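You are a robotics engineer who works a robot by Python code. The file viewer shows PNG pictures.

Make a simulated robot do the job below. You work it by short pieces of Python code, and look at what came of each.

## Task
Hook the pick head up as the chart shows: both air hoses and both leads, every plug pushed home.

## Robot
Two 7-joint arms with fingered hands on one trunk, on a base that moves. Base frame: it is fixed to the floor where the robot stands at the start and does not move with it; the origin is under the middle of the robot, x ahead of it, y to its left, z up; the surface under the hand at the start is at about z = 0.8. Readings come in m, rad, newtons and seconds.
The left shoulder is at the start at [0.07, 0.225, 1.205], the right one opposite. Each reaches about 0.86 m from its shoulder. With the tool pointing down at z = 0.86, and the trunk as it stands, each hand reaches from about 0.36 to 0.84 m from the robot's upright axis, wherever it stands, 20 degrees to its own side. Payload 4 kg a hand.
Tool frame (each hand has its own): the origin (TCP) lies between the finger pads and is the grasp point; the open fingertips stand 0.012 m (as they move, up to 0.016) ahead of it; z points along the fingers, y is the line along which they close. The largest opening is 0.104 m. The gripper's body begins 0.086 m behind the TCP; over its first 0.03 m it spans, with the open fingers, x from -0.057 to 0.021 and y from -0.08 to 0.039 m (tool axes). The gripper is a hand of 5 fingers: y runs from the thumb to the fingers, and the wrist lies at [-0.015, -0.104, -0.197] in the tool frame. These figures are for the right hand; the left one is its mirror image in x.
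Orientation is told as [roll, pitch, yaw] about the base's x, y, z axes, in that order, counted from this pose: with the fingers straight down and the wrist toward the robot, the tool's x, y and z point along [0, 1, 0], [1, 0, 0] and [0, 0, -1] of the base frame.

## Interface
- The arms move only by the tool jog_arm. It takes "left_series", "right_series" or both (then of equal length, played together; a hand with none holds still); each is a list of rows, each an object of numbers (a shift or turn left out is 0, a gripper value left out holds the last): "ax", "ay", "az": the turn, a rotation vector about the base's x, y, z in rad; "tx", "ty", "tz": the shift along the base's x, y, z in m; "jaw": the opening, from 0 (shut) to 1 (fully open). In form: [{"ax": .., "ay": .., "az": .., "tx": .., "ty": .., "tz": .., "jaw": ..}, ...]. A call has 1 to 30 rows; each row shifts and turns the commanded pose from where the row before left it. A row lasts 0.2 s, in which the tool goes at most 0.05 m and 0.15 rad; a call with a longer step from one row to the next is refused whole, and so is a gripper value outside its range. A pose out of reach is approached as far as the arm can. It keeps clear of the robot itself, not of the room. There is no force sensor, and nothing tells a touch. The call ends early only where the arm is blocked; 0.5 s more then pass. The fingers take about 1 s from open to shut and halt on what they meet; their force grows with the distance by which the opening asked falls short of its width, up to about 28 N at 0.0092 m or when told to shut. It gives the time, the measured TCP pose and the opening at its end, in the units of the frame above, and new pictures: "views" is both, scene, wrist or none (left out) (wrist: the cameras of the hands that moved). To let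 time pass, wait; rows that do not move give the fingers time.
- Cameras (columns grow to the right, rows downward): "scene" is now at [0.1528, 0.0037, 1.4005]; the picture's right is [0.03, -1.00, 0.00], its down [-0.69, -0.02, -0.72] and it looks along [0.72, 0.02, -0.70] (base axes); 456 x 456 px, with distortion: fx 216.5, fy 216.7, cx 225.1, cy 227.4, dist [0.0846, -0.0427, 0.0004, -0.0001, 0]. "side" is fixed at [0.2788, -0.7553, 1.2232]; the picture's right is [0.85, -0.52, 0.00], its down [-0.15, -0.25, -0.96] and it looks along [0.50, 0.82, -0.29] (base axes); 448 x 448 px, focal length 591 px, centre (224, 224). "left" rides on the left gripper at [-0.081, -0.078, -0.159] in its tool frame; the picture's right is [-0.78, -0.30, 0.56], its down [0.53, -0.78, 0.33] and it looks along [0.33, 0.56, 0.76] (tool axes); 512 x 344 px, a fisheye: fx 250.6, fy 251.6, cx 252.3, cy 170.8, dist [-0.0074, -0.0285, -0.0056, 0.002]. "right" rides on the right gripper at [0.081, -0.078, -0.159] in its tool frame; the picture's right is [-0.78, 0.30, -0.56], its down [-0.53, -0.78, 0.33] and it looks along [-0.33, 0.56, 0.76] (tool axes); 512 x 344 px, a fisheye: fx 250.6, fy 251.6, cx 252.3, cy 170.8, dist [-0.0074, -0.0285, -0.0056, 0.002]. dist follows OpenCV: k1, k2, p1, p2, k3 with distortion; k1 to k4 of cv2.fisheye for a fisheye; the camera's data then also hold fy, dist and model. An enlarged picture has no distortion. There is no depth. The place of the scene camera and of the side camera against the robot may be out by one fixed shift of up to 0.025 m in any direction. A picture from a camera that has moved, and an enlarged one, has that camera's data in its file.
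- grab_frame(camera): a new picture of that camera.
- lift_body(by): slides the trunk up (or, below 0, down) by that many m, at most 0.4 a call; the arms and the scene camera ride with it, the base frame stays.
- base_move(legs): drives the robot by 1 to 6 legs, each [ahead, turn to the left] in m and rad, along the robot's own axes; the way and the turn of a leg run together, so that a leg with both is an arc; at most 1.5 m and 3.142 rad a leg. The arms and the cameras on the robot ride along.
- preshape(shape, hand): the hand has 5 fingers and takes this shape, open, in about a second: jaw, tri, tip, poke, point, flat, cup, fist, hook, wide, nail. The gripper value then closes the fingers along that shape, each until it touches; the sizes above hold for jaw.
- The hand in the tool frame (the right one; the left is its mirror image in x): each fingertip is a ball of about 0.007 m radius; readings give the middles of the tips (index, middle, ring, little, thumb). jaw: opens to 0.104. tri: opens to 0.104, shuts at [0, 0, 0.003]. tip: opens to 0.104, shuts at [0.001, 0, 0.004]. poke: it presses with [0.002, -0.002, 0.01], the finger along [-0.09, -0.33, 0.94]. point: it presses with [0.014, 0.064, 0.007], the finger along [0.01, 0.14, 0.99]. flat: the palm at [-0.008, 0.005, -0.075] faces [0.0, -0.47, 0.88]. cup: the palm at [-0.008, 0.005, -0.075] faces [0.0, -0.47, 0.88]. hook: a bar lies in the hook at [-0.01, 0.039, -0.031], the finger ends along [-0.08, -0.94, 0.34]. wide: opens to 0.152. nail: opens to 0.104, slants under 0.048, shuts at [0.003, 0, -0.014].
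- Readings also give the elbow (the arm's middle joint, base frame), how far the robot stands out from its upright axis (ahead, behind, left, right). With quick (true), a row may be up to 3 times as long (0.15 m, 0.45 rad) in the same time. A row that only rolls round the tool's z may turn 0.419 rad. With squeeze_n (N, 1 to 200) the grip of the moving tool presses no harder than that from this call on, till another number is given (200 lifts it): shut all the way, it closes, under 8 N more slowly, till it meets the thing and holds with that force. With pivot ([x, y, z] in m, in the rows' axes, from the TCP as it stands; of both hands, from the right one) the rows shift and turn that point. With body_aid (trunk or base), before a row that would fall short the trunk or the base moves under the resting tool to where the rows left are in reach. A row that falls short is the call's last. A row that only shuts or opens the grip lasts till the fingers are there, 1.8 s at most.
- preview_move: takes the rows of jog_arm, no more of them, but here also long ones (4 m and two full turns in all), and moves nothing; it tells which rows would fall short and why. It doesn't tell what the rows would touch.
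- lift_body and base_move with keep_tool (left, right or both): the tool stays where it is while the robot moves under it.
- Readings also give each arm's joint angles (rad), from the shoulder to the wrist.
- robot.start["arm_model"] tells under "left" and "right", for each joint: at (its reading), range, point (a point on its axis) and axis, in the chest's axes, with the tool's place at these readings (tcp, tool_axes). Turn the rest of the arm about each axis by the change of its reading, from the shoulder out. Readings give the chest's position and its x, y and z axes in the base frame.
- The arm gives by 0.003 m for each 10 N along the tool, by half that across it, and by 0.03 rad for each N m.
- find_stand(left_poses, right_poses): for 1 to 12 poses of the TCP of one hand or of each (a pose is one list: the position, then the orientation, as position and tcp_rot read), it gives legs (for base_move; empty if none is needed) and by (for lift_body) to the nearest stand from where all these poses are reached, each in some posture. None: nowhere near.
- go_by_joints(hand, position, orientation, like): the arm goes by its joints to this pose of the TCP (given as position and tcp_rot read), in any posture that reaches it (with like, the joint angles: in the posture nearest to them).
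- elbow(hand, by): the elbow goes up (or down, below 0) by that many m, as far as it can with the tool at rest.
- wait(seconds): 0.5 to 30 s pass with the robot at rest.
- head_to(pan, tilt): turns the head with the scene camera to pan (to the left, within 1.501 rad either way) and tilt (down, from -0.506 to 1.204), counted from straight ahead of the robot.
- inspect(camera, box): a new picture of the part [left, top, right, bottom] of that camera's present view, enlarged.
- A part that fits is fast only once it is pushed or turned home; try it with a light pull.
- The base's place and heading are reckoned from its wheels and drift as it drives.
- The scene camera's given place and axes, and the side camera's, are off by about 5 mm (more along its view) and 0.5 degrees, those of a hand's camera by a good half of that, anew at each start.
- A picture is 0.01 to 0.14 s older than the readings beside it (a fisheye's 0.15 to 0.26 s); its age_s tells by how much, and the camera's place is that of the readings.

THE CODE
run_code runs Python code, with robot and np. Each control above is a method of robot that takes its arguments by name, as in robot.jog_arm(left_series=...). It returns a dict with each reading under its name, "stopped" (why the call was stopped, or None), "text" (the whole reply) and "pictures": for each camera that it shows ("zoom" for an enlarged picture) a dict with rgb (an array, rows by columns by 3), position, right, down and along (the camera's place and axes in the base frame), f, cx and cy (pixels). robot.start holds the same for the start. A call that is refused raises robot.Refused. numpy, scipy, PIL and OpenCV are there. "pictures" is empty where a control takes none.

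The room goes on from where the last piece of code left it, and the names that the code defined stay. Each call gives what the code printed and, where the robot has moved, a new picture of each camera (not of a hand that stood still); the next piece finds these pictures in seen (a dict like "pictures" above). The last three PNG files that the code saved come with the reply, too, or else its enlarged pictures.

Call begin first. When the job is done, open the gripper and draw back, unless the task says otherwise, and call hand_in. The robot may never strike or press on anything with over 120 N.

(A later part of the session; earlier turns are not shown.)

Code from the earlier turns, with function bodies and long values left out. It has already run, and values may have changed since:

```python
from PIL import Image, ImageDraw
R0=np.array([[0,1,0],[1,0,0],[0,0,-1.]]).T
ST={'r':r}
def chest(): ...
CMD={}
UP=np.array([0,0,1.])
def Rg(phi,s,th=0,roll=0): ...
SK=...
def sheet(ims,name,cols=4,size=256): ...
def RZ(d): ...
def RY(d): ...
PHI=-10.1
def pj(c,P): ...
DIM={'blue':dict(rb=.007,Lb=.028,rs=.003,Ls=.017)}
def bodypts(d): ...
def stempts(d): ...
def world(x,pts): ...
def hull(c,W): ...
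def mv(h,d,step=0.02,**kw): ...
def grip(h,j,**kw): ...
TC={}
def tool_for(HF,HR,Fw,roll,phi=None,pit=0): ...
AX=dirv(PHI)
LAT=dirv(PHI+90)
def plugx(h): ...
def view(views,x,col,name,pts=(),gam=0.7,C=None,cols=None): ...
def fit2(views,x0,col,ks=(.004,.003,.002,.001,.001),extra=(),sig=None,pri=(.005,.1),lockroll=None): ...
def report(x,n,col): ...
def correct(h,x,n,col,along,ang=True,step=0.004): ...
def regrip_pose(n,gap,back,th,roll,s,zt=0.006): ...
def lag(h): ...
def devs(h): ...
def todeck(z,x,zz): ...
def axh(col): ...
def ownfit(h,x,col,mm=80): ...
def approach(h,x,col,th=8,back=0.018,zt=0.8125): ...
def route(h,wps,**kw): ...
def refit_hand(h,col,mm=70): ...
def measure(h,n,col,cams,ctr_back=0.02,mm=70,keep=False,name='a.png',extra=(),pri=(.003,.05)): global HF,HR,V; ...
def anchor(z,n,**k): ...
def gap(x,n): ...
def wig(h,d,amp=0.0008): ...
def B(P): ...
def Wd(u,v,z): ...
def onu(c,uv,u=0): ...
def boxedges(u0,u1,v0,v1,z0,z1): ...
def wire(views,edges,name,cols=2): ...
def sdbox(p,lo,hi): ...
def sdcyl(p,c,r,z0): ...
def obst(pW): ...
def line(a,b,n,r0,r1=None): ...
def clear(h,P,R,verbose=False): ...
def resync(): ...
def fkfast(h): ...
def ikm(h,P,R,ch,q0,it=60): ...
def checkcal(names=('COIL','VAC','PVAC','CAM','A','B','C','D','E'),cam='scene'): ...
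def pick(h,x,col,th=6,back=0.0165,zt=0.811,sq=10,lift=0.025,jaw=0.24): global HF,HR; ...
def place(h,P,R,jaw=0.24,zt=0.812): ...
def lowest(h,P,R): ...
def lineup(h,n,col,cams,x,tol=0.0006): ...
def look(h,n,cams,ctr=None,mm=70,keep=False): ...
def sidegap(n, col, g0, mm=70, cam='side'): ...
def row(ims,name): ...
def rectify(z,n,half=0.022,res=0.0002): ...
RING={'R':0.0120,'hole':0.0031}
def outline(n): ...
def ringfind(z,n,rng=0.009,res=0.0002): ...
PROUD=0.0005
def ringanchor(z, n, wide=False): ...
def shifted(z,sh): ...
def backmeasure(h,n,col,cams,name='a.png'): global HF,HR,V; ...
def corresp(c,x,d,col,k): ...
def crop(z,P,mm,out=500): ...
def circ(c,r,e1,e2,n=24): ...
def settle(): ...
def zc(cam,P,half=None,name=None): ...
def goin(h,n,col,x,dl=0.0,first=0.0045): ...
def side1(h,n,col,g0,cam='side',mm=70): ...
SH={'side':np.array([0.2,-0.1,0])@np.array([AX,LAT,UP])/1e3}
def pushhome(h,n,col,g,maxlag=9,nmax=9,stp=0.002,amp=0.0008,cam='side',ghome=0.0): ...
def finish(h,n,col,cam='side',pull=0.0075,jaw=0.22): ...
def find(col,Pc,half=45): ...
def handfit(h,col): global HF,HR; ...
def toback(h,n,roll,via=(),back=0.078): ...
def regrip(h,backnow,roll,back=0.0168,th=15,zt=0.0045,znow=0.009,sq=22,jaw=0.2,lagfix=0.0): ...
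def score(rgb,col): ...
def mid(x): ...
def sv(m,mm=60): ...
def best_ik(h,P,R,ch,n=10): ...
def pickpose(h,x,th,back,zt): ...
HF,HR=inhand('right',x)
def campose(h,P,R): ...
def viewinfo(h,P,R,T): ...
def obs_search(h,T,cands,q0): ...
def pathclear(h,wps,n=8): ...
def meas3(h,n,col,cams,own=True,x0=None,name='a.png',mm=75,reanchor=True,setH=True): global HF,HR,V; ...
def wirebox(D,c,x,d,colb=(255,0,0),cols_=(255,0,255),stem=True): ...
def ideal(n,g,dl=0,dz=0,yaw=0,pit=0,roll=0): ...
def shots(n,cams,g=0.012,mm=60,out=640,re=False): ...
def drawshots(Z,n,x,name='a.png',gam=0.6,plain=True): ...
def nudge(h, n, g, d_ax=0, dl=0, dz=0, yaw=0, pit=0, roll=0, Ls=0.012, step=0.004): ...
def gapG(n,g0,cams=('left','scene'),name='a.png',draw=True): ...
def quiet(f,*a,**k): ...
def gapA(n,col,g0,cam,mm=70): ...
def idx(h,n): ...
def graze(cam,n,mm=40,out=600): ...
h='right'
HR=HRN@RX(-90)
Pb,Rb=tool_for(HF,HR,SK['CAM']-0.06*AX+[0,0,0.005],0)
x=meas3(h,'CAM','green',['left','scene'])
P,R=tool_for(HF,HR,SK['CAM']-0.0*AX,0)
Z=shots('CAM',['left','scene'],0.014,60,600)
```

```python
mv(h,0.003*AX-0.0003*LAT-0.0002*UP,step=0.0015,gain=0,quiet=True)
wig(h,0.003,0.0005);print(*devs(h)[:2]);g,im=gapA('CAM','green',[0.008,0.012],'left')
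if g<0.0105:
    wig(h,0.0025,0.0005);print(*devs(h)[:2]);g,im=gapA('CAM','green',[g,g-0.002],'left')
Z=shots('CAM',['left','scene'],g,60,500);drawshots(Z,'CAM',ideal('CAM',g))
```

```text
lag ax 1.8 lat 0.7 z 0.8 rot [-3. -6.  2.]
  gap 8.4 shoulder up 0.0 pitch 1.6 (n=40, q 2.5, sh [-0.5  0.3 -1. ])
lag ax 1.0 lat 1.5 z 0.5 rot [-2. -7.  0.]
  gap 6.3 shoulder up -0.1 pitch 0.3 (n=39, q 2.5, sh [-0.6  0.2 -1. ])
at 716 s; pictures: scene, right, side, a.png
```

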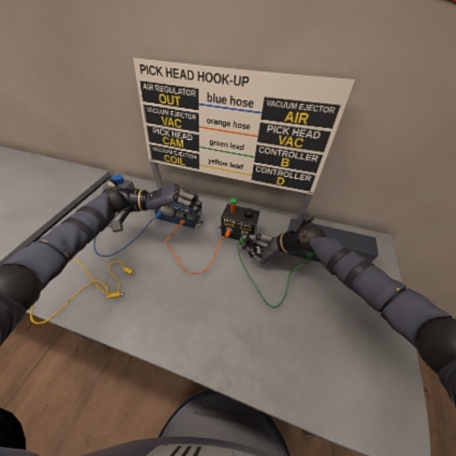

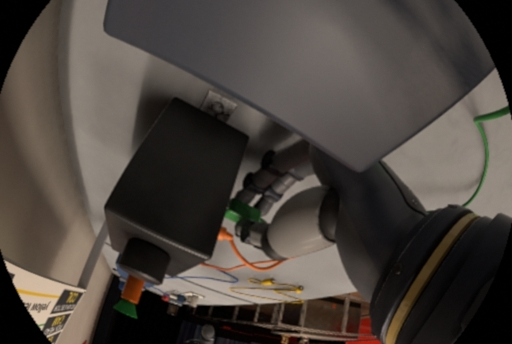

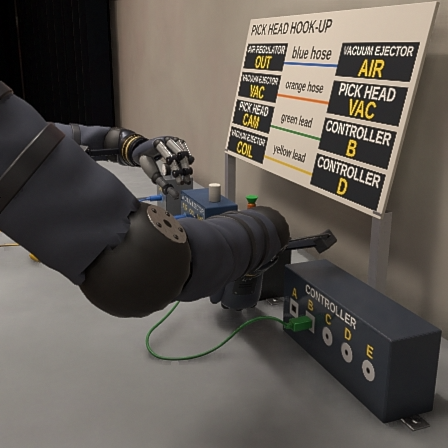

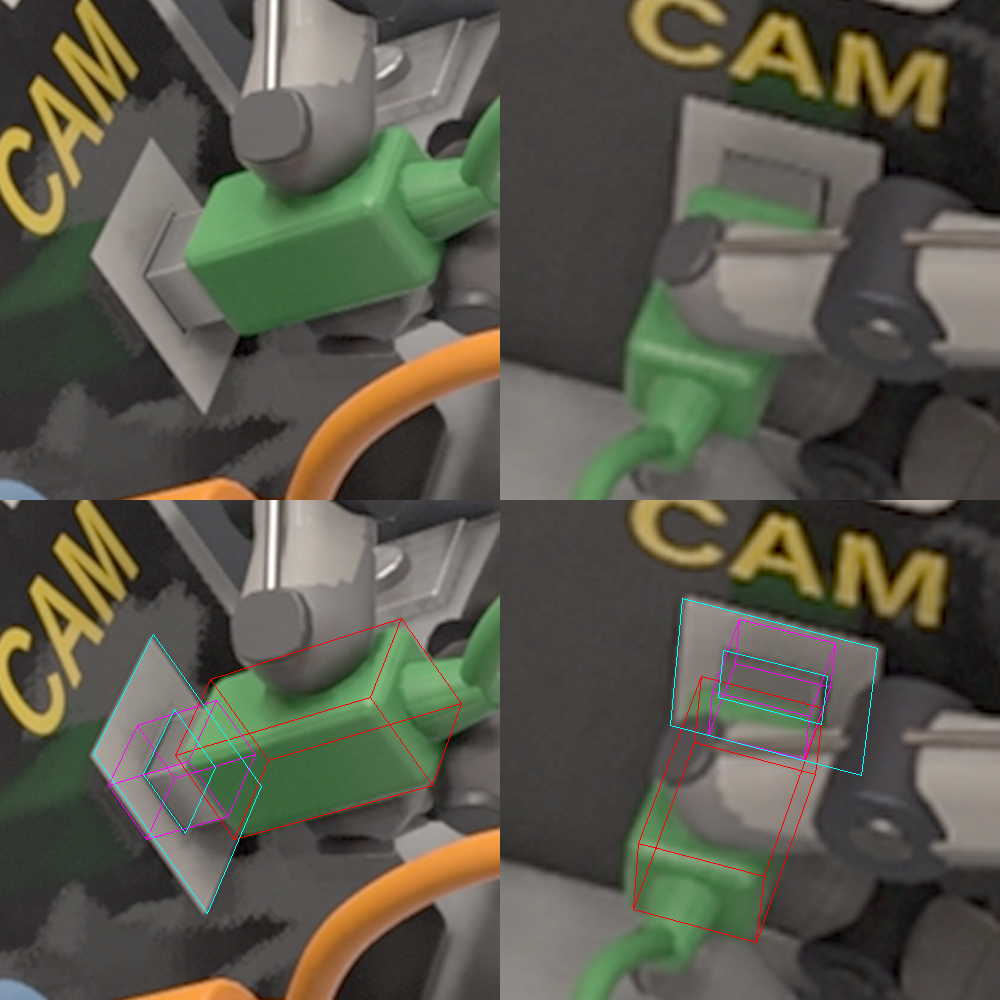

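```python
mv(h,-0.0008*LAT,gain=0,quiet=True)
grip(h,0.0,squeeze_n=28)
for i in range(7):
    wig(h,0.002,0.0007);print(*devs(h)[:2],ST['r']['right_grip_width'],idx(h,'CAM'),end=' ')
    g,im=gapA('CAM','green',[g,max(0,g-0.002),max(0,g-0.005)],'left')
    if lag(h)>7.5 or g<0.0003: break
Z=shots('CAM',['left','scene'],g,60,500);drawshots(Z,'CAM',ideal('CAM',g))
```

```text
width 0.0054 [[0.0051, 0.0095, 0.0036], [-0.0087, 0.0107, 0.0032]] [0.0005, -0.0116, 0.0035]
lag ax 2.8 lat 0.8 z -0.6 rot [-2. -8.  2.] 0.0054 -21.4   gap 5.4 shoulder up 0.5 pitch 0.0 (n=37, q 2.4, sh [ 0.5  1.  -1.5])
lag ax 3.5 lat 1.3 z 0.5 rot [-3. -6.  5.] 0.0054 -20.1   gap 5.2 shoulder up 0.1 pitch 0.6 (n=39, q 2.4, sh [ 0.5  1.1 -1.7])
lag ax 5.5 lat 0.4 z 2.1 rot [-3. -4.  4.] 0.0048 -18.4   gap 4.9 shoulder up 0.0 pitch 1.6 (n=39, q 2.4, sh [-0.2  0.2 -0.6])
lag ax 6.3 lat 1.0 z 2.3 rot [-4. -2.  9.] 0.0046 -17.2   gap 4.3 shoulder up 0.2 pitch -0.2 (n=40, q 2.4, sh [-0.2  0.3 -0.8])
lag ax 4.0 lat 1.4 z 0.0 rot [-3. -5.  6.] 0.0051 -15.1   gap 1.0 shoulder up 0.3 pitch -1.2 (n=40, q 2.3, sh [-0.2  0.3 -0.8])
lag ax 5.9 lat 1.0 z 0.0 rot [-1. -6.  8.] 0.0051 -15.0   gap 0.2 shoulder up 0.0 pitch -0.7 (n=39, q 2.2, sh [-0.2  0.3 -0.8])
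at 729 s; pictures: scene, right, side, a.png
```

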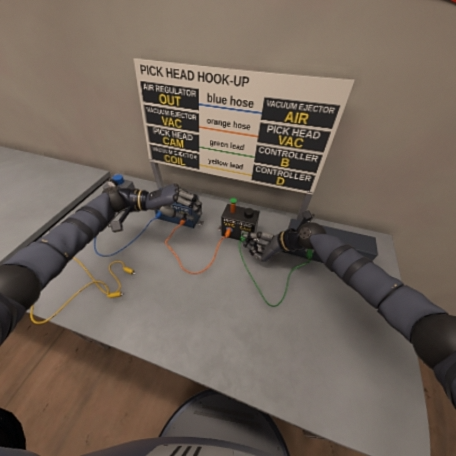

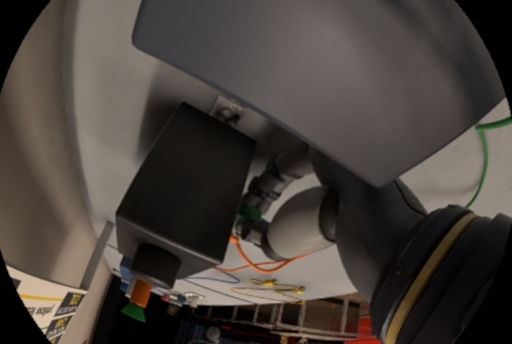

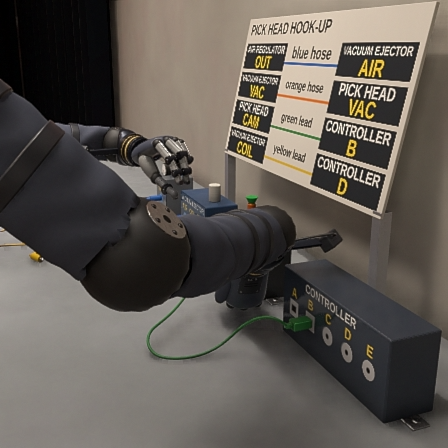

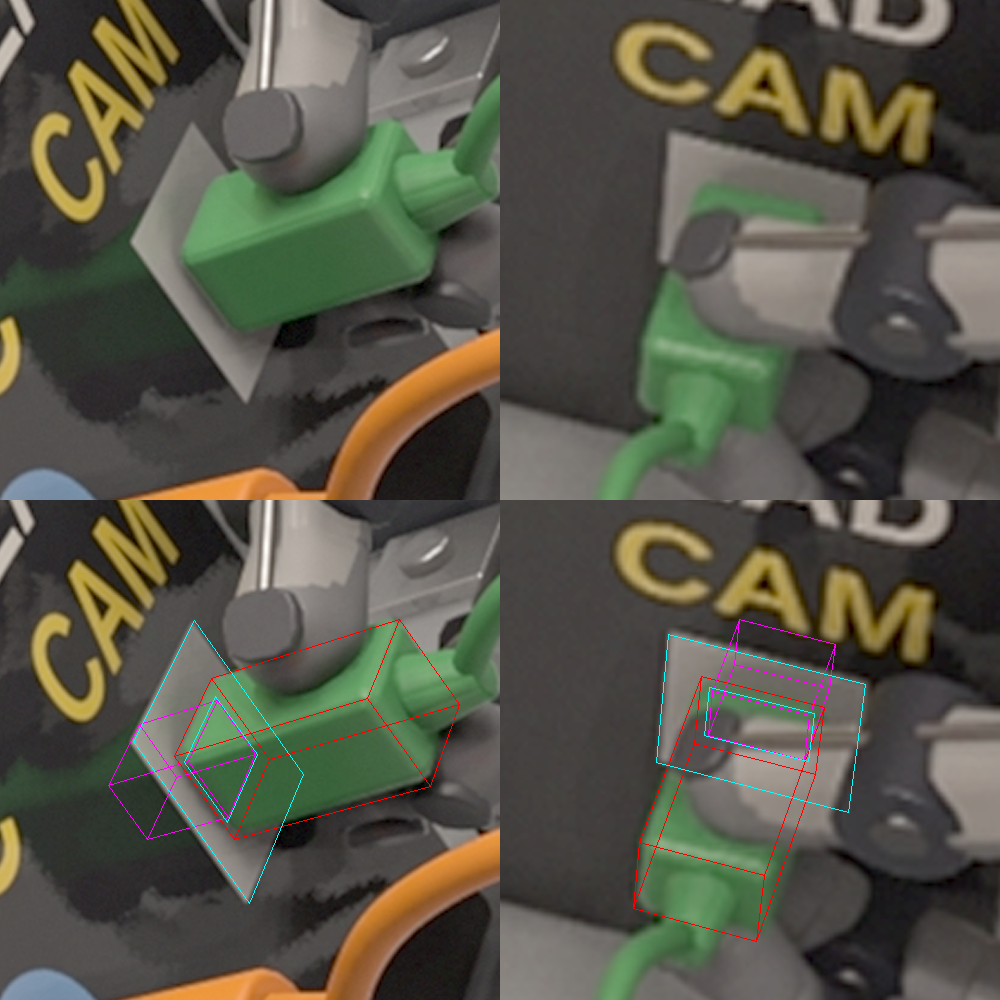

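```python
mv(h,-0.004*AX+0.0004*LAT,gain=0,quiet=True)
Rl=Rg(PHI,-1,0,-80);Pl=Wd(-0.008,0.03,1.03)-Rl@TC['left'][0]
P,R=CMD['left']
wps=[(P+[-0.03,0,0],RZ(-90)@RY(-65)@R0),(Pl+[-0.01,0,0.02],Rl),(Pl,Rl)]
m,lo=pathclear('left',wps);assert m>0.025
route('left',wps)
ims=[graze('left','CAM',out=400)]
mv(h,-0.004*AX,step=0.002,gain=0,quiet=True);print('pull',*devs(h)[:2]);ims.append(graze('left','CAM',out=400))
mv(h,0.005*AX,step=0.002,gain=0,quiet=True)
for i in range(3):
    wig(h,0.0016,0.0007);print(*devs(h)[:2],idx(h,'CAM'));ims.append(graze('left','CAM',out=400))
    if lag(h)>7.3: break
sheet(ims,'a.png',3,400)
```

```text
path clear 0.064 low 0.087
left P [0.7369, 0.1395, 0.9259] rpy [-0.3 80.  79.7] w 0.024 q [1.159, 0.724, -1.487, 1.159, 2.154, -1.168, 1.564] elb [0.4821, 0.4259, 1.1584]
pull lag ax 2.8 lat -0.3 z 1.0 rot [-2. -2.  5.]
lag ax 9.0 lat -0.6 z 1.4 rot [-4.  3. 18.] -12.9
at 743 s; pictures: scene, right, left, side, a.png
```

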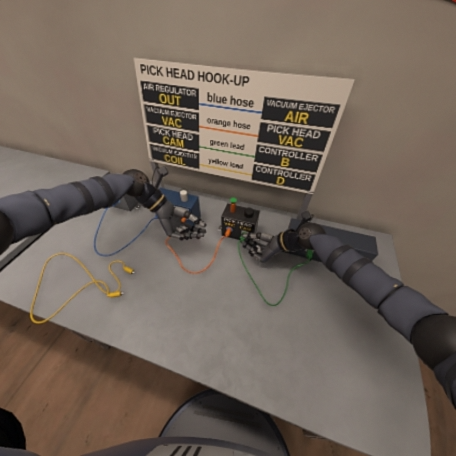

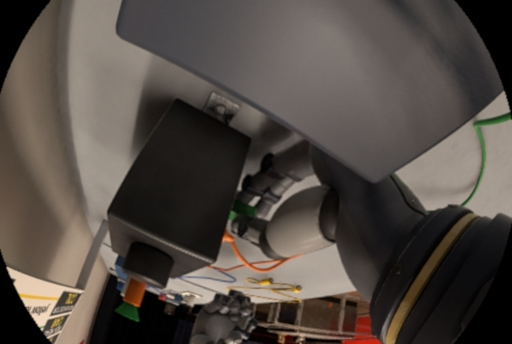

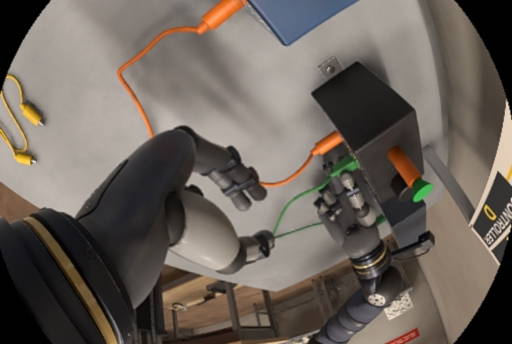

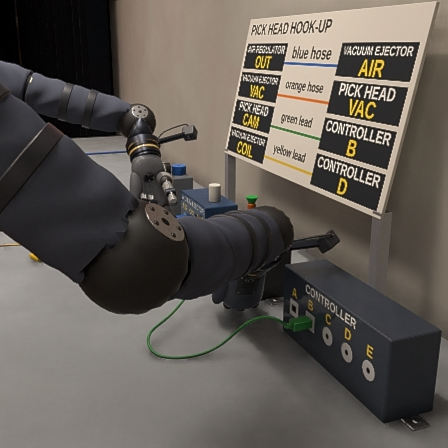

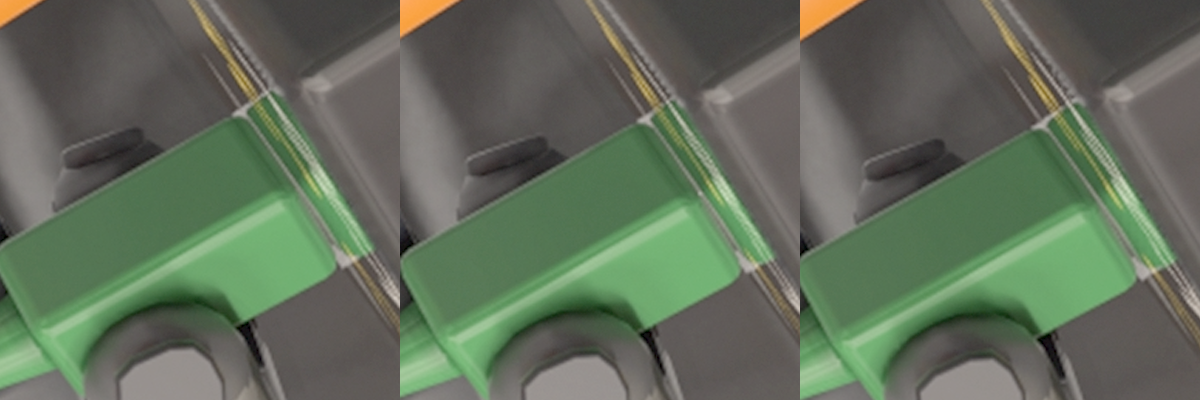

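```python
print(ST['r']['robot x, y, heading'],ST['r']['chest position'])
ims=[]
for i in range(6):
    mv(h,-0.003*AX if lag(h)>0.5 else -0.0015*AX,step=0.002,gain=0,quiet=True);print('pull',*devs(h)[:2],idx(h,'CAM'))
    if lag(h)<-1.5: break
ims.append(graze('left','CAM',out=500))
for i in range(5):
    wig(h,0.0025,0.0005);print(*devs(h)[:2],idx(h,'CAM'))
    if lag(h)>6: break
ims.append(graze('left','CAM',out=500))
mv(h,-(lag(h)-1.5)*0.001*AX,step=0.003,gain=0,quiet=True);print(*devs(h)[:2])
grip(h,0.19);print(*devs(h)[:2],idx(h,'CAM'))
mv(h,-0.002*AX+0.0005*UP,gain=0,quiet=True)
mv(h,-0.03*LAT-0.006*AX+0.004*UP,step=0.006,gain=0,quiet=True)
ims.append(graze('left','CAM',out=500))
row(ims,'a.png')
```

```text
[0.1725, -0.0018, -0.001] [0.1699, -0.0004, 1.2602]
pull lag ax 6.0 lat -0.5 z 1.2 rot [-5.  2. 12.] -12.9
pull lag ax 3.3 lat -0.4 z 1.0 rot [-3.  2. 10.] -13.1
pull lag ax 0.8 lat 0.8 z 0.6 rot [-4.  3.  8.] -13.6
pull lag ax -1.9 lat 0.8 z 0.2 rot [-5.  2.  1.] -13.9
lag ax 0.2 lat -0.3 z 0.1 rot [-4.  1.  4.] -13.5
lag ax 2.6 lat -0.4 z 0.3 rot [-2.  0.  5.] -13.4
lag ax 4.8 lat -0.4 z 0.5 rot [-2.  3. 12.] -13.1
lag ax 7.6 lat 0.8 z 1.0 rot [-4.  5. 18.] -13.5
lag ax 1.9 lat 0.8 z 0.6 rot [-3.  2.  7.]
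width 0.0205 [[0.0087, 0.0168, 0.0039], [-0.0089, 0.0171, 0.0046]] [0.0001, -0.0185, 0.0022]
lag ax 0.8 lat 1.9 z 0.1 rot [-4. -0.  1.] -14.9
at 757 s; pictures: scene, right, side, a.png
```

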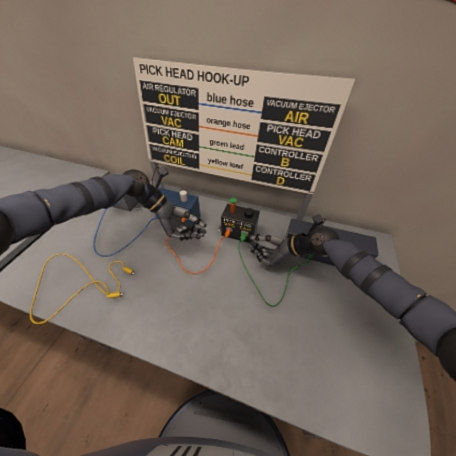

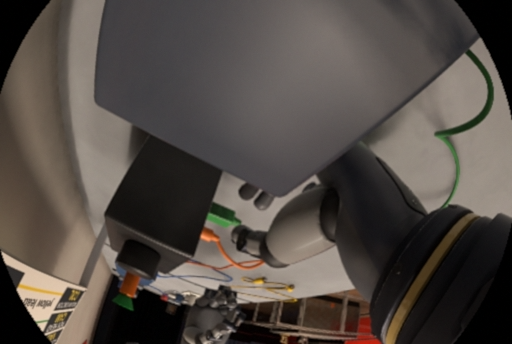

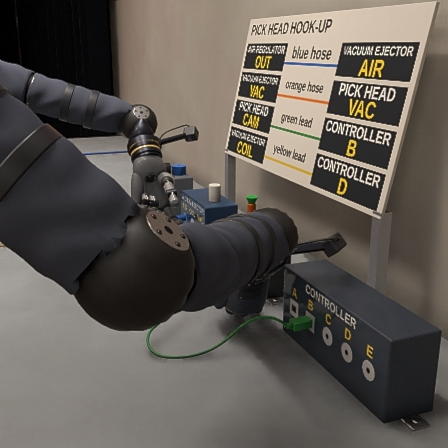

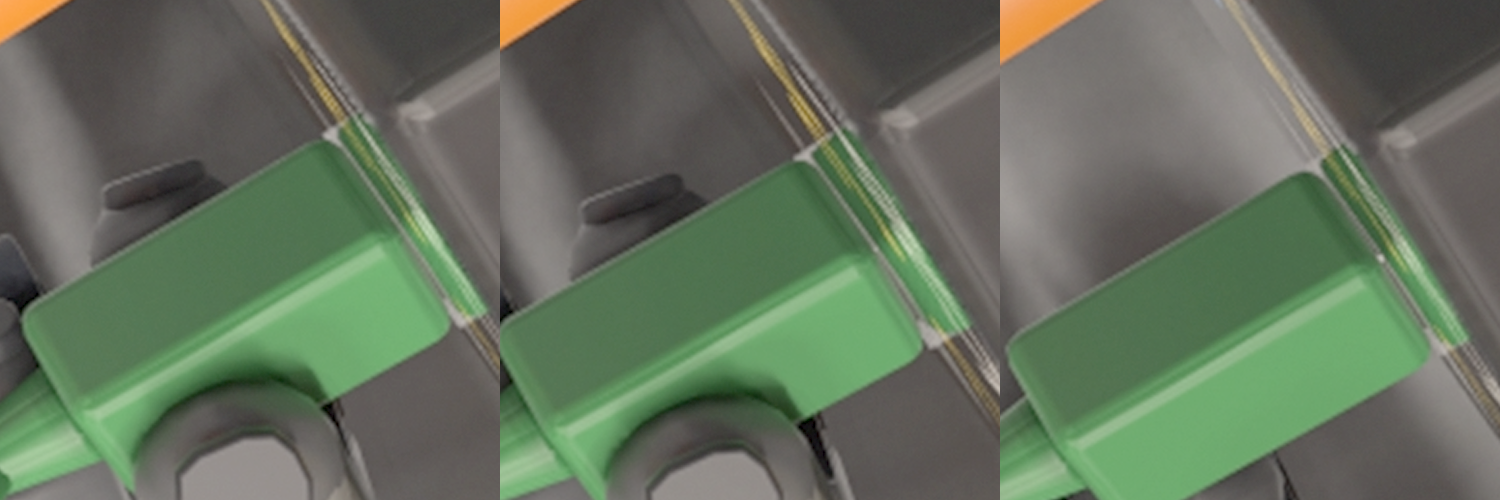

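```python
P,R=CMD['right']
wps=[(P-0.008*LAT+0.025*UP-0.012*AX,R),(P-0.02*LAT+0.08*UP-0.05*AX,R),(np.array([0.62,-0.30,0.98]),Rg(PHI,1,6,50))]
pathclear('right',wps);route('right',wps,step=0.02)
P,R=CMD['left']
wps=[(P+[-0.02,0.05,0.04],R),(np.array([0.70,0.33,0.99]),Rg(-70,-1,6))]
pathclear('left',wps);route('left',wps)
z,xs=find('yellow',np.array([0.57,0.37,0.803]),70)
view([z]*len(xs),xs,'yellow','a.png')
```

```text
path clear 0.012 low 0.012
right P [0.6188, -0.3016, 0.9803] rpy [  6.2  50.1 -99.8] w 0.0205 q [0.796, 1.361, -0.962, 2.049, 1.463, -1.278, 2.447] elb [0.3117, -0.5465, 1.209]
path clear 0.064 low 0.088
left P [0.7006, 0.3308, 0.9906] rpy [-6.  -0.2 20.1] w 0.024 q [1.422, 1.253, -1.669, 2.03, 0.796, -1.079, 1.398] elb [0.3625, 0.5304, 1.2453]
yellow F [0.8568 0.2573 0.8038] yaw 171.0 pitch 0.0 roll -0.0 [0.0074 0.0232 0.8038] 23
yellow F [0.6264 0.3515 0.8038] yaw -108.6 pitch 0.0 roll 0.0 [-0.236   0.0755  0.8038] 55
yellow F [0.5766 0.456  0.8038] yaw 91.0 pitch 0.0 roll 0.0 [-0.3034  0.1696  0.8038] 32
yellow F [0.553  0.3537 0.8038] yaw -73.5 pitch 0.0 roll 0.0 [-0.3087  0.0648  0.8038] 56
yellow F [0.4707 0.5086 0.8038] yaw -33.4 pitch -0.0 roll 0.0 [-0.4168  0.2028  0.8038] 14
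at 766 s; pictures: scene, right, left, side, a.png
```

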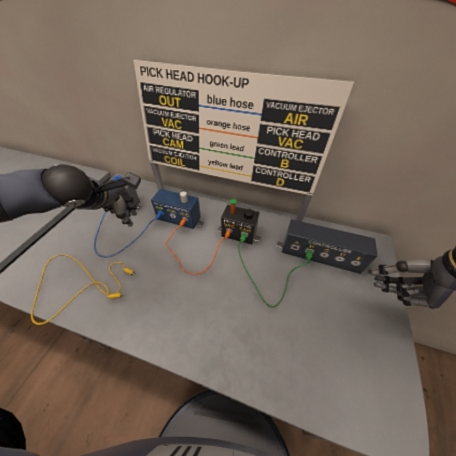

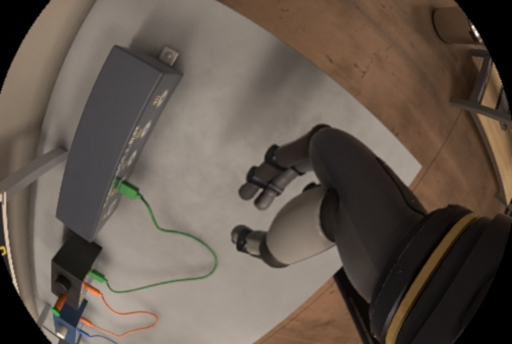

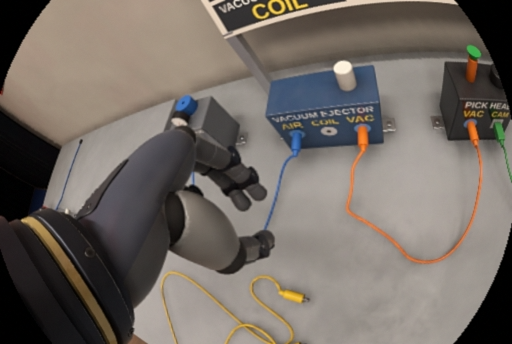

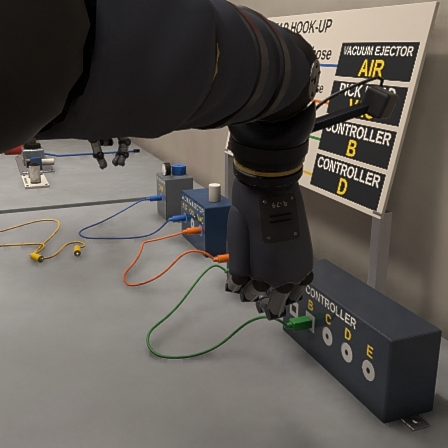

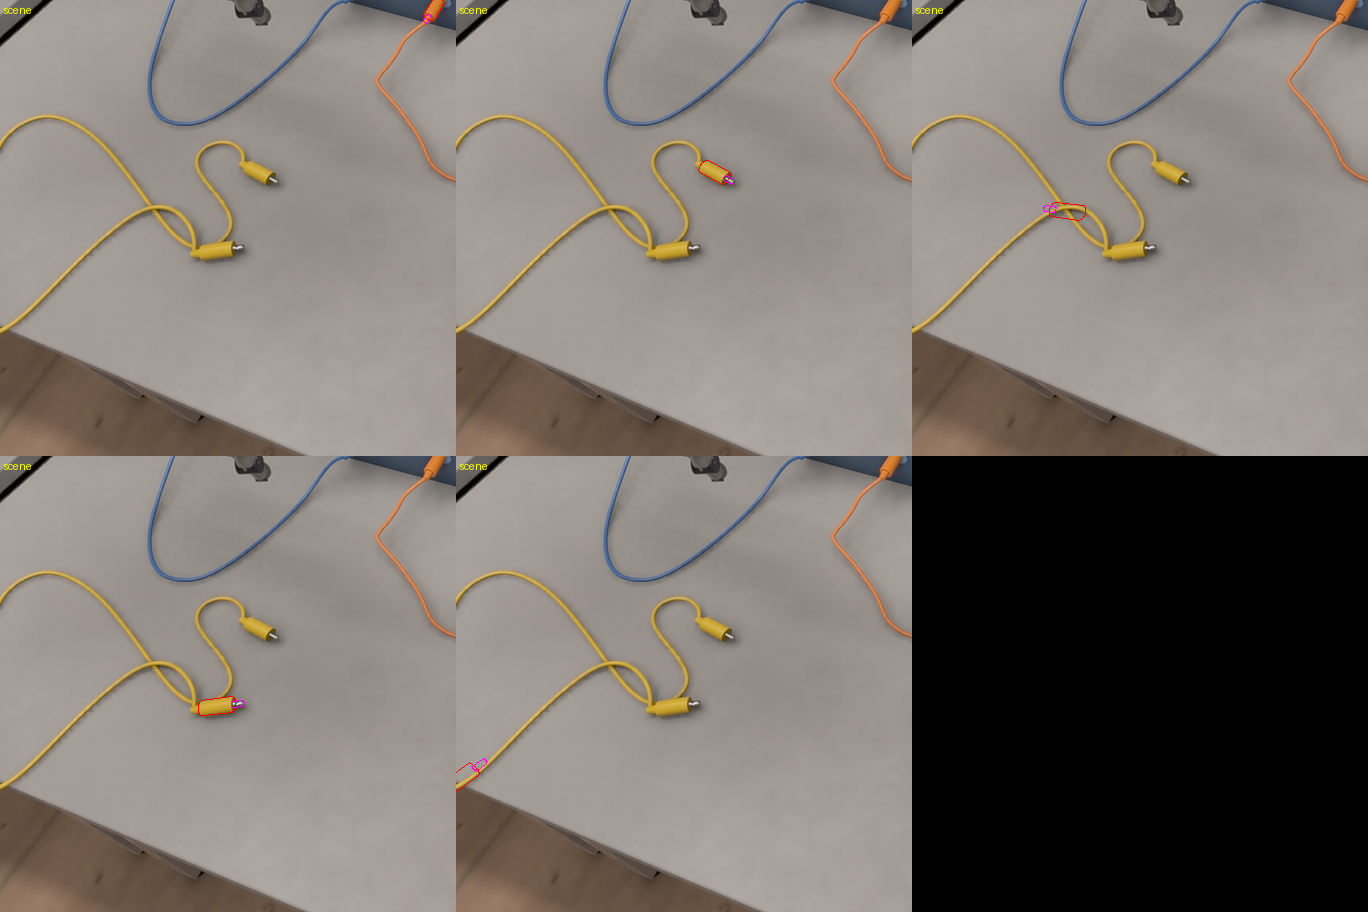

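```python
yF,yN=xs[1].copy(),xs[3].copy()
ims=[]
for cam,P in [('scene',yF[:3]),('scene',yN[:3]),('left',yF[:3]),('side',yF[:3]),('side',yN[:3]),('left',SK['COIL']),('side',SK['D']),('right',SK['D'])]:
    ims.append(Image.fromarray(crop(zc(cam,P),P,55,380)['rgb']).point(lambda v:255*(v/255)**0.7))
sheet(ims,'a.png',4,380)
for roll in(10,0,-10,-20,-30):
    P,R=regrip_pose('COIL',0,0.017,6,roll,-1,0.009);q,e,m,el=ikm('left',P,R,chest(),ST['r']['left_joint angles']);print(roll,q.round(2),round(e,4),round(m,2),el.round(2));clear('left',P,R,True)
```

```text
10 [ 1.21  0.34 -1.69  0.95  0.66 -1.55  2.24] 0.0 0.45 [0.54 0.32 1.15]
{'ej': (-0.001, 22), 'white': (0.026, 13)}
0 [ 1.23  0.42 -1.65  0.99  0.79 -1.46  2.18] 0.0 0.54 [0.53 0.34 1.16]
{'ej': (-0.001, 22), 'white': (0.025, 12)}
-10 [ 1.24  0.49 -1.61  0.99  0.94 -1.36  2.1 ] 0.0 0.54 [0.53 0.36 1.17]
{'ej': (-0.001, 22), 'white': (0.026, 12)}
-20 [ 1.24  0.53 -1.57  0.95  1.11 -1.28  1.98] 0.0 0.5 [0.52 0.37 1.17]
{'ej': (-0.001, 22), 'white': (0.03, 13)}
-30 [ 1.23  0.56 -1.54  0.87  1.3  -1.21  1.83] 0.0 0.42 [0.52 0.38 1.17]
{'ej': (-0.001, 22), 'white': (0.036, 13)}
at 766 s; pictures: a.png
```

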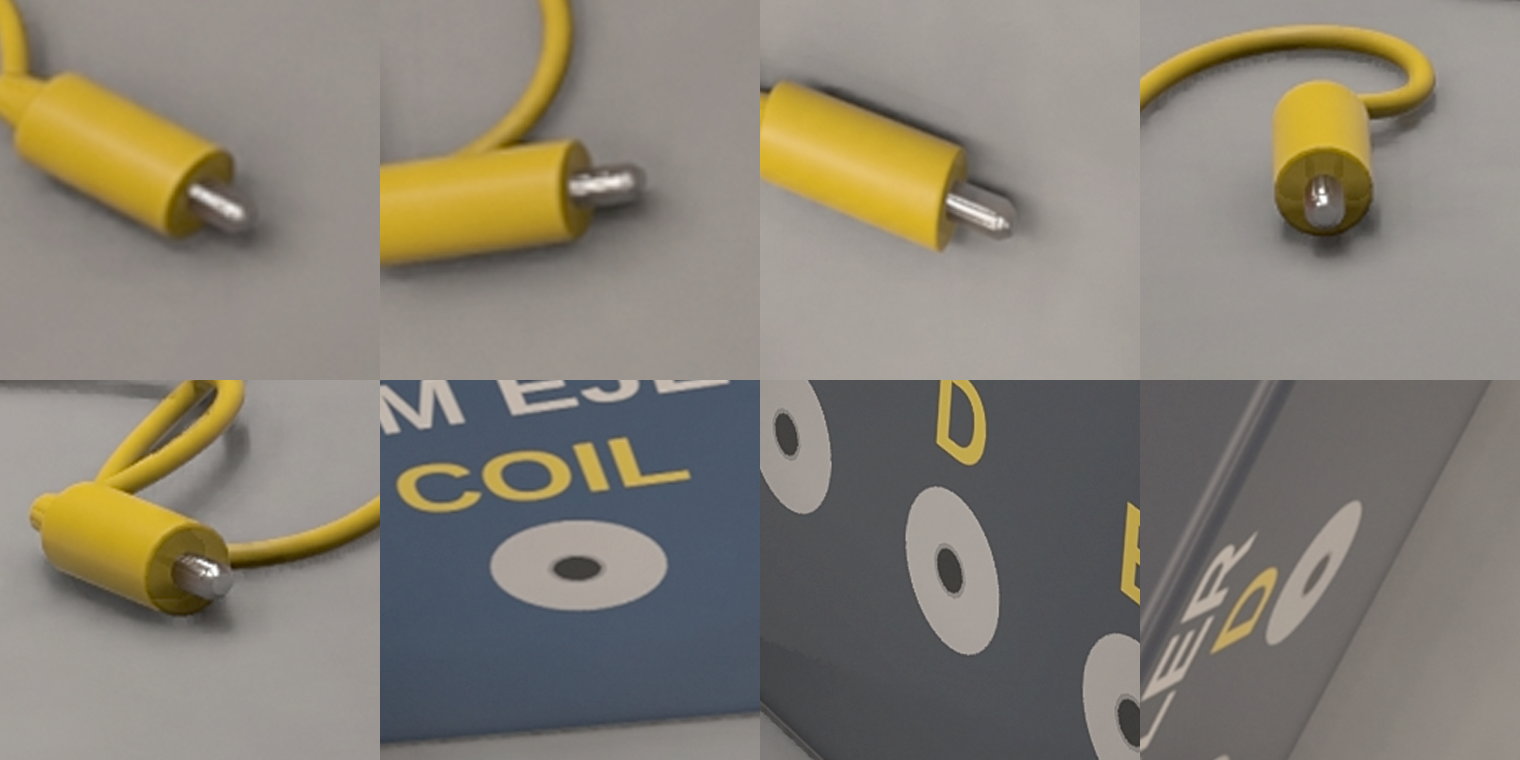

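```python
h='left'
Pp,Rp=pickpose(h,yF,6,0.0168,0.88)
wps=[(Pp,Rp)];pathclear(h,wps);route(h,wps)
pick(h,yF,'yellow',th=6,back=0.0168,zt=0.8115,sq=10,lift=0.03)
handfit(h,'yellow')
```

```text
path clear 0.151 low 0.068
left P [0.6326, 0.3678, 0.8794] rpy [ -5.8   0.  -18.7] w 0.024 q [1.264, 1.421, -1.857, 1.855, 1.258, -0.374, 0.279] elb [0.3072, 0.546, 1.2413]
left P [0.6312, 0.3681, 0.8499] rpy [ -6.    0.  -18.7] w 0.024 q [1.199, 1.37, -1.871, 1.794, 1.194, -0.297, 0.332] elb [0.3181, 0.5441, 1.2294]
own F [0.6259 0.3502 0.8038] yaw -108.7 pitch 0.0 roll -0.0 49
own F [0.6264 0.3501 0.8038] yaw -109.0 pitch 0.0 roll -0.0 53
left P [0.6327, 0.3682, 0.8131] rpy [ -5.9  -0.1 -18.9] w 0.0238 q [1.183, 1.3, -1.953, 1.717, 1.066, -0.202, 0.464] elb [0.3357, 0.5351, 1.2157]
own F [0.6257 0.3499 0.8038] yaw -108.8 pitch 0.0 roll -0.0 53
width 0.0114 [[-0.0087, 0.0106, 0.0026], [0.0088, 0.0117, 0.004]] [0.0004, -0.0138, 0.0034]
lag ax -1.3 lat -0.9 z -0.3 rot [-0. -3.  3.]
width 0.0109
in hand [-0.017 -0.003  0.009] [-0.9927 -0.0192  0.1189] 40
at 777 s; pictures: scene, left, side, a.png
```

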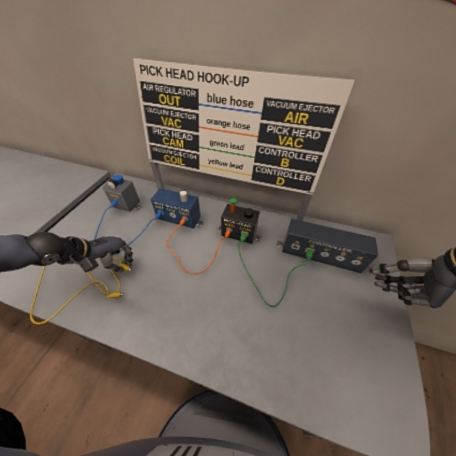

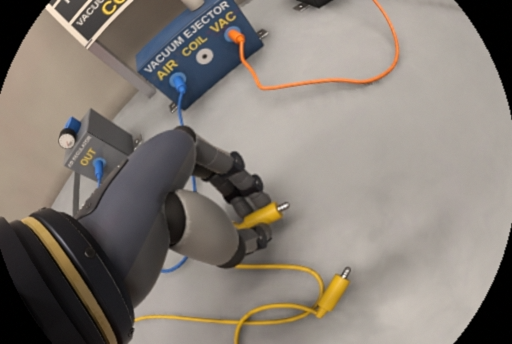

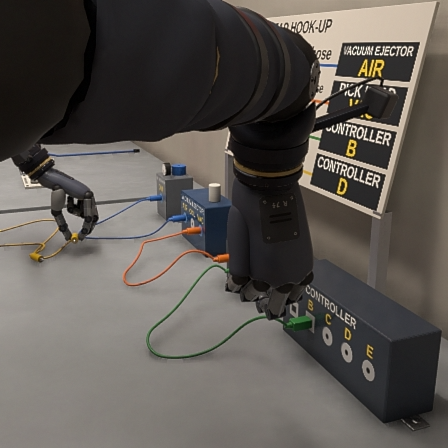

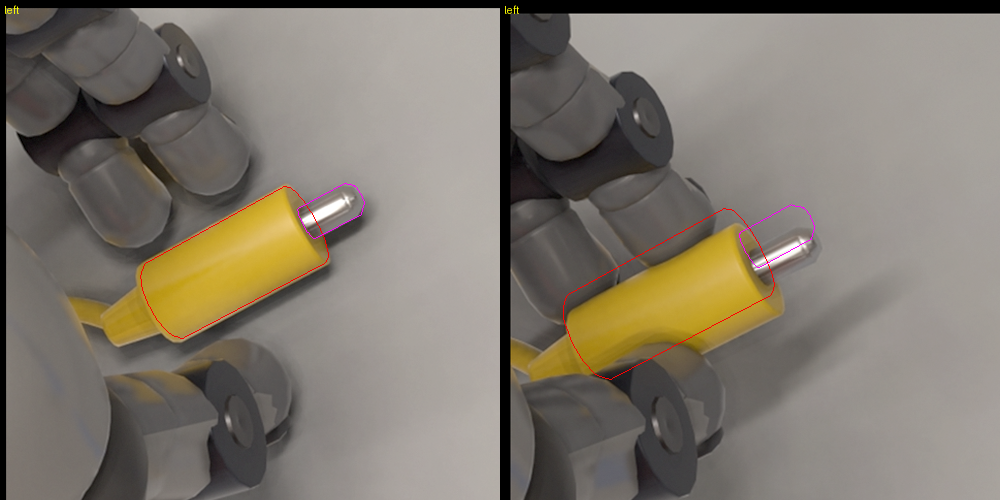

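```python
P0,R0_=CMD[h]
P1,R1=tool_for(HF,HR,SK['COIL']-0.15*AX+[0,0,0.035],-5,phi=-45)
P2,R2=tool_for(HF,HR,SK['COIL']-0.085*AX+[0,0,0.02],-10)
P3,R3=tool_for(HF,HR,SK['COIL']-0.068*AX+[0,0,0.0],-10)
wps=[(P0+[0,0,0.03],R0_),(P1,R1),(P2,R2),(P3,R3)];pathclear(h,wps)
route(h,wps,step=0.02,astep=0.08)
x=backmeasure(h,'COIL','yellow',['side',h])
```

```text
path clear 0.067 low 0.030
left P [0.7707, 0.3038, 0.8543] rpy [-6.6 10.  81.1] w 0.0109 q [1.14, 0.696, -1.518, 1.368, 0.833, -1.475, 2.257] elb [0.4856, 0.4188, 1.1542]
ring side COIL q 2.16 cam shift ax/lat/z mm [ 0.3 -0.1  0.1]
ring left COIL q 2.51 cam shift ax/lat/z mm [0.4 4.4 1. ]
tip rel socket mm: along -58.1 left 4.1 up -0.9 | yaw err -2.2 pitch 1.7 roll -10.0 | shoulder gap 67.6
HF [-0.0173  0.0017  0.0096] w 0.0109 n [33, 42] shifts [[0.01, 0.01], [-0.02, -0.0]]
at 784 s; pictures: scene, left, side, a.png
```

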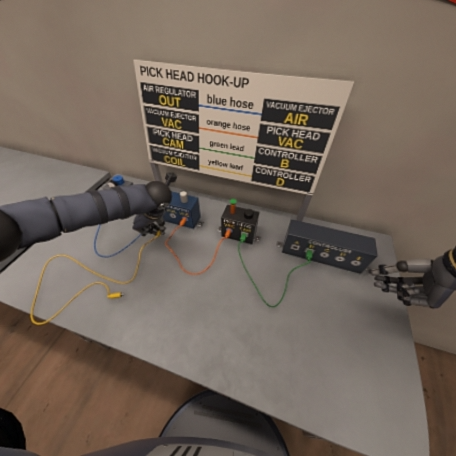

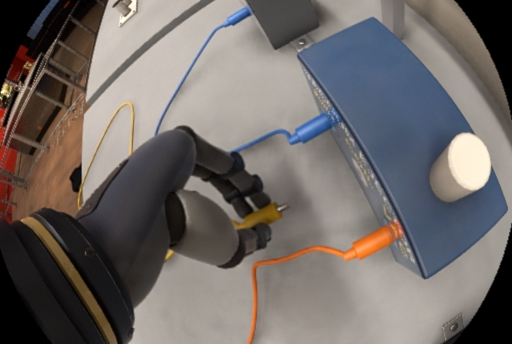

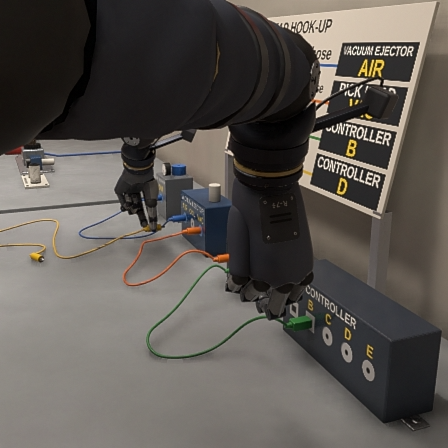

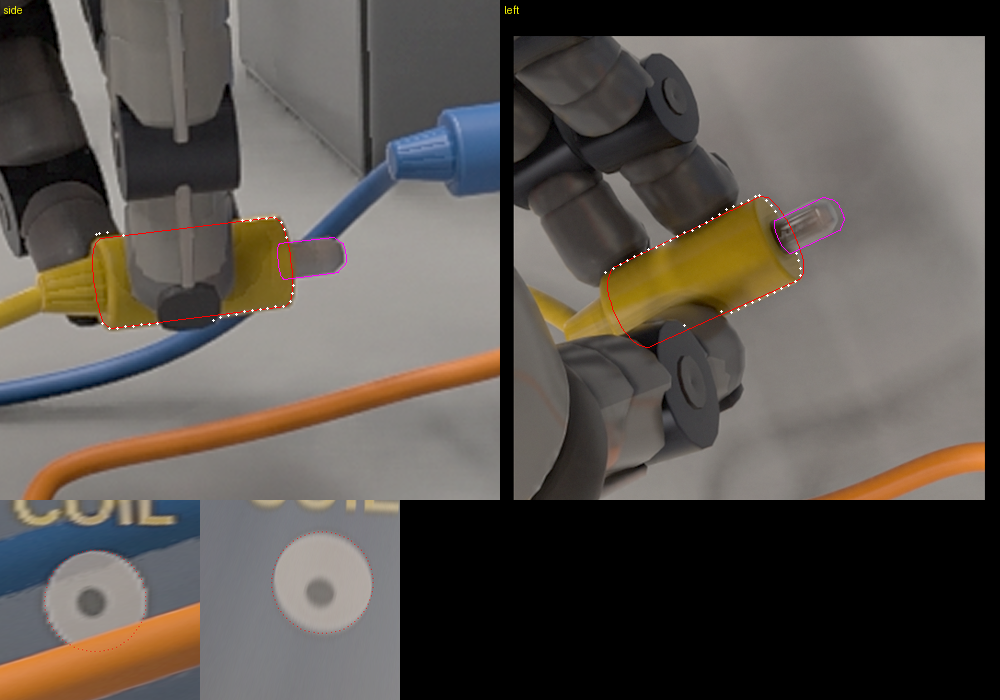

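```python
correct(h,x,'COIL','yellow',-0.045,step=0.008)
x=backmeasure(h,'COIL','yellow',['side',h])
correct(h,x,'COIL','yellow',-0.005,step=0.008);print(*devs(h)[:2])
SH['side']=quiet(ringanchor,zc('side',SK['COIL']),'COIL')[0];print(SH['side'])
def drawround(n,col,cams,g,name='b.png',mm=60,out=500):
    Z=shots(n,cams,g,mm,out);ims=[]
    for c in Z:
        im=Image.fromarray(c['rgb']).point(lambda v:255*(v/255)**0.6);D=ImageDraw.Draw(im);xi=ideal(n,g)
        for Pp,cl in((bodypts(DIM[col]),(255,0,0)),(stempts(DIM[col]),(255,0,255))):
            uv,hv=hull(c,world(xi,Pp));D.line([tuple(p) for p in uv[np.r_[hv,hv[:1]]]],fill=cl,width=1)
        for r_,off in((RING['R'],PROUD),(RING['hole'],0)):
            uv=pj(c,np.array([SK[n]+off*AX+r_*(np.cos(a)*LAT+np.sin(a)*UP) for a in np.linspace(0,2*np.pi,40)]));D.line([tuple(p) for p in uv],fill=(0,255,255))
        D.text((4,4),c['cam'],fill=(255,255,0));ims.append(im)
    row(ims,name)
drawround('COIL','yellow',['side','scene'],0.0145,out=600)
```

```text
ring side COIL q 2.15 cam shift ax/lat/z mm [ 0.3 -0.1  0.1]
ring left COIL q 1.03 cam shift ax/lat/z mm [-4.9 -4.4 -1.5]
tip rel socket mm: along -47.6 left -9.9 up 3.4 | yaw err 0.8 pitch 0.4 roll -10.0 | shoulder gap 57.1
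HF [-0.0142 -0.0086  0.0077] w 0.0109 n [36, 35] shifts [[0.01, 0.0], [-0.01, -0.0]]
lag ax 0.5 lat 0.7 z -0.9 rot [-0. -1. -1.]
[ 0.0003 -0.0001  0.0001]
at 788 s; pictures: scene, left, side, a.png, b.png
```

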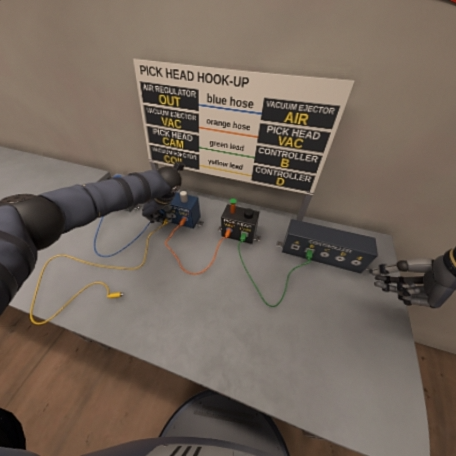

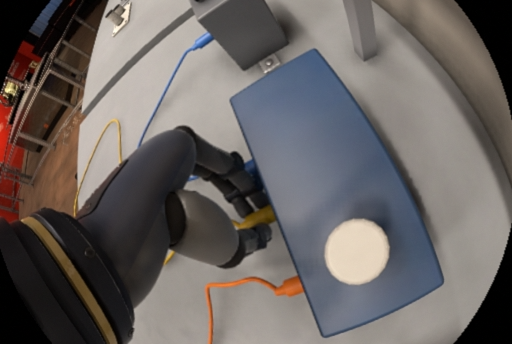

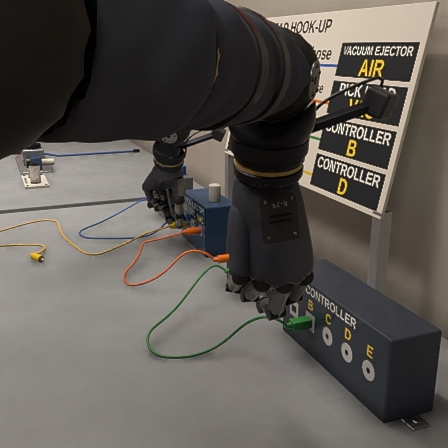

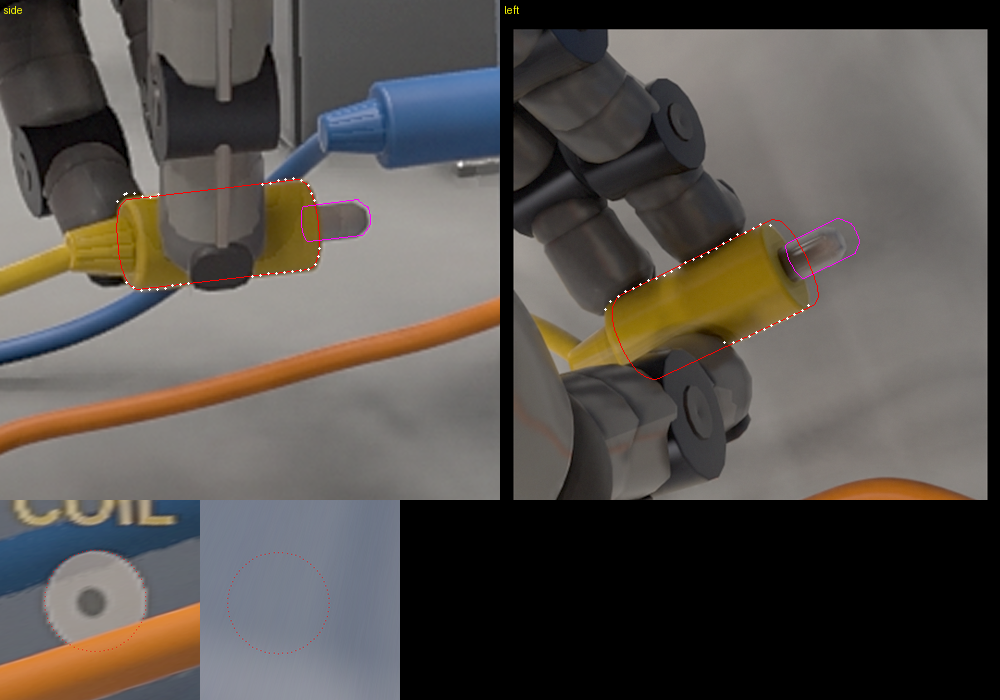

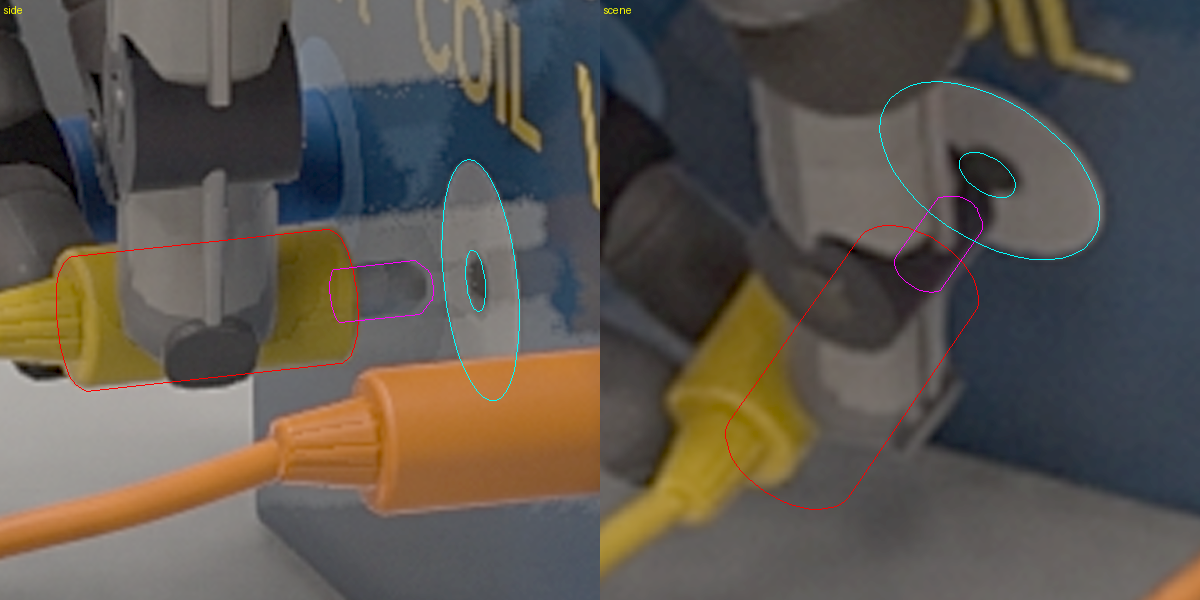

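```python
mv(h,-0.0034*AX-0.0099*LAT+0.0033*UP,step=0.005,gain=0,quiet=True);print(*devs(h)[:2])
SH['scene']=ringanchor(zc('scene',SK['COIL']),'COIL')[0]
print(quiet(ringanchor,zc('scene',SK['D']),'D')[0])
drawround('COIL','yellow',['side','scene'],0.0145,out=600)
Z=shots('COIL',['side','scene'],0.0145,70,500)
x,VV,C,sh=fit2(Z,ideal('COIL',0.0145),'yellow',ks=(.003,.002,.0015,.001),pri=(.003,.03));report(x,'COIL','yellow');view(VV,x,'yellow','a.png',C=C)
```

```text
lag ax 0.6 lat 1.9 z 0.1 rot [-1.  0.  1.]
ring scene COIL q 1.42 cam shift ax/lat/z mm [ 4.  -3.6  1. ]
[ 0.0007  0.0011 -0.0001]
tip rel socket mm: along -6.3 left -5.0 up 0.8 | yaw err 1.3 pitch -1.0 roll -0.0 | shoulder gap 15.8
at 789 s; pictures: scene, left, side, b.png, a.png
```

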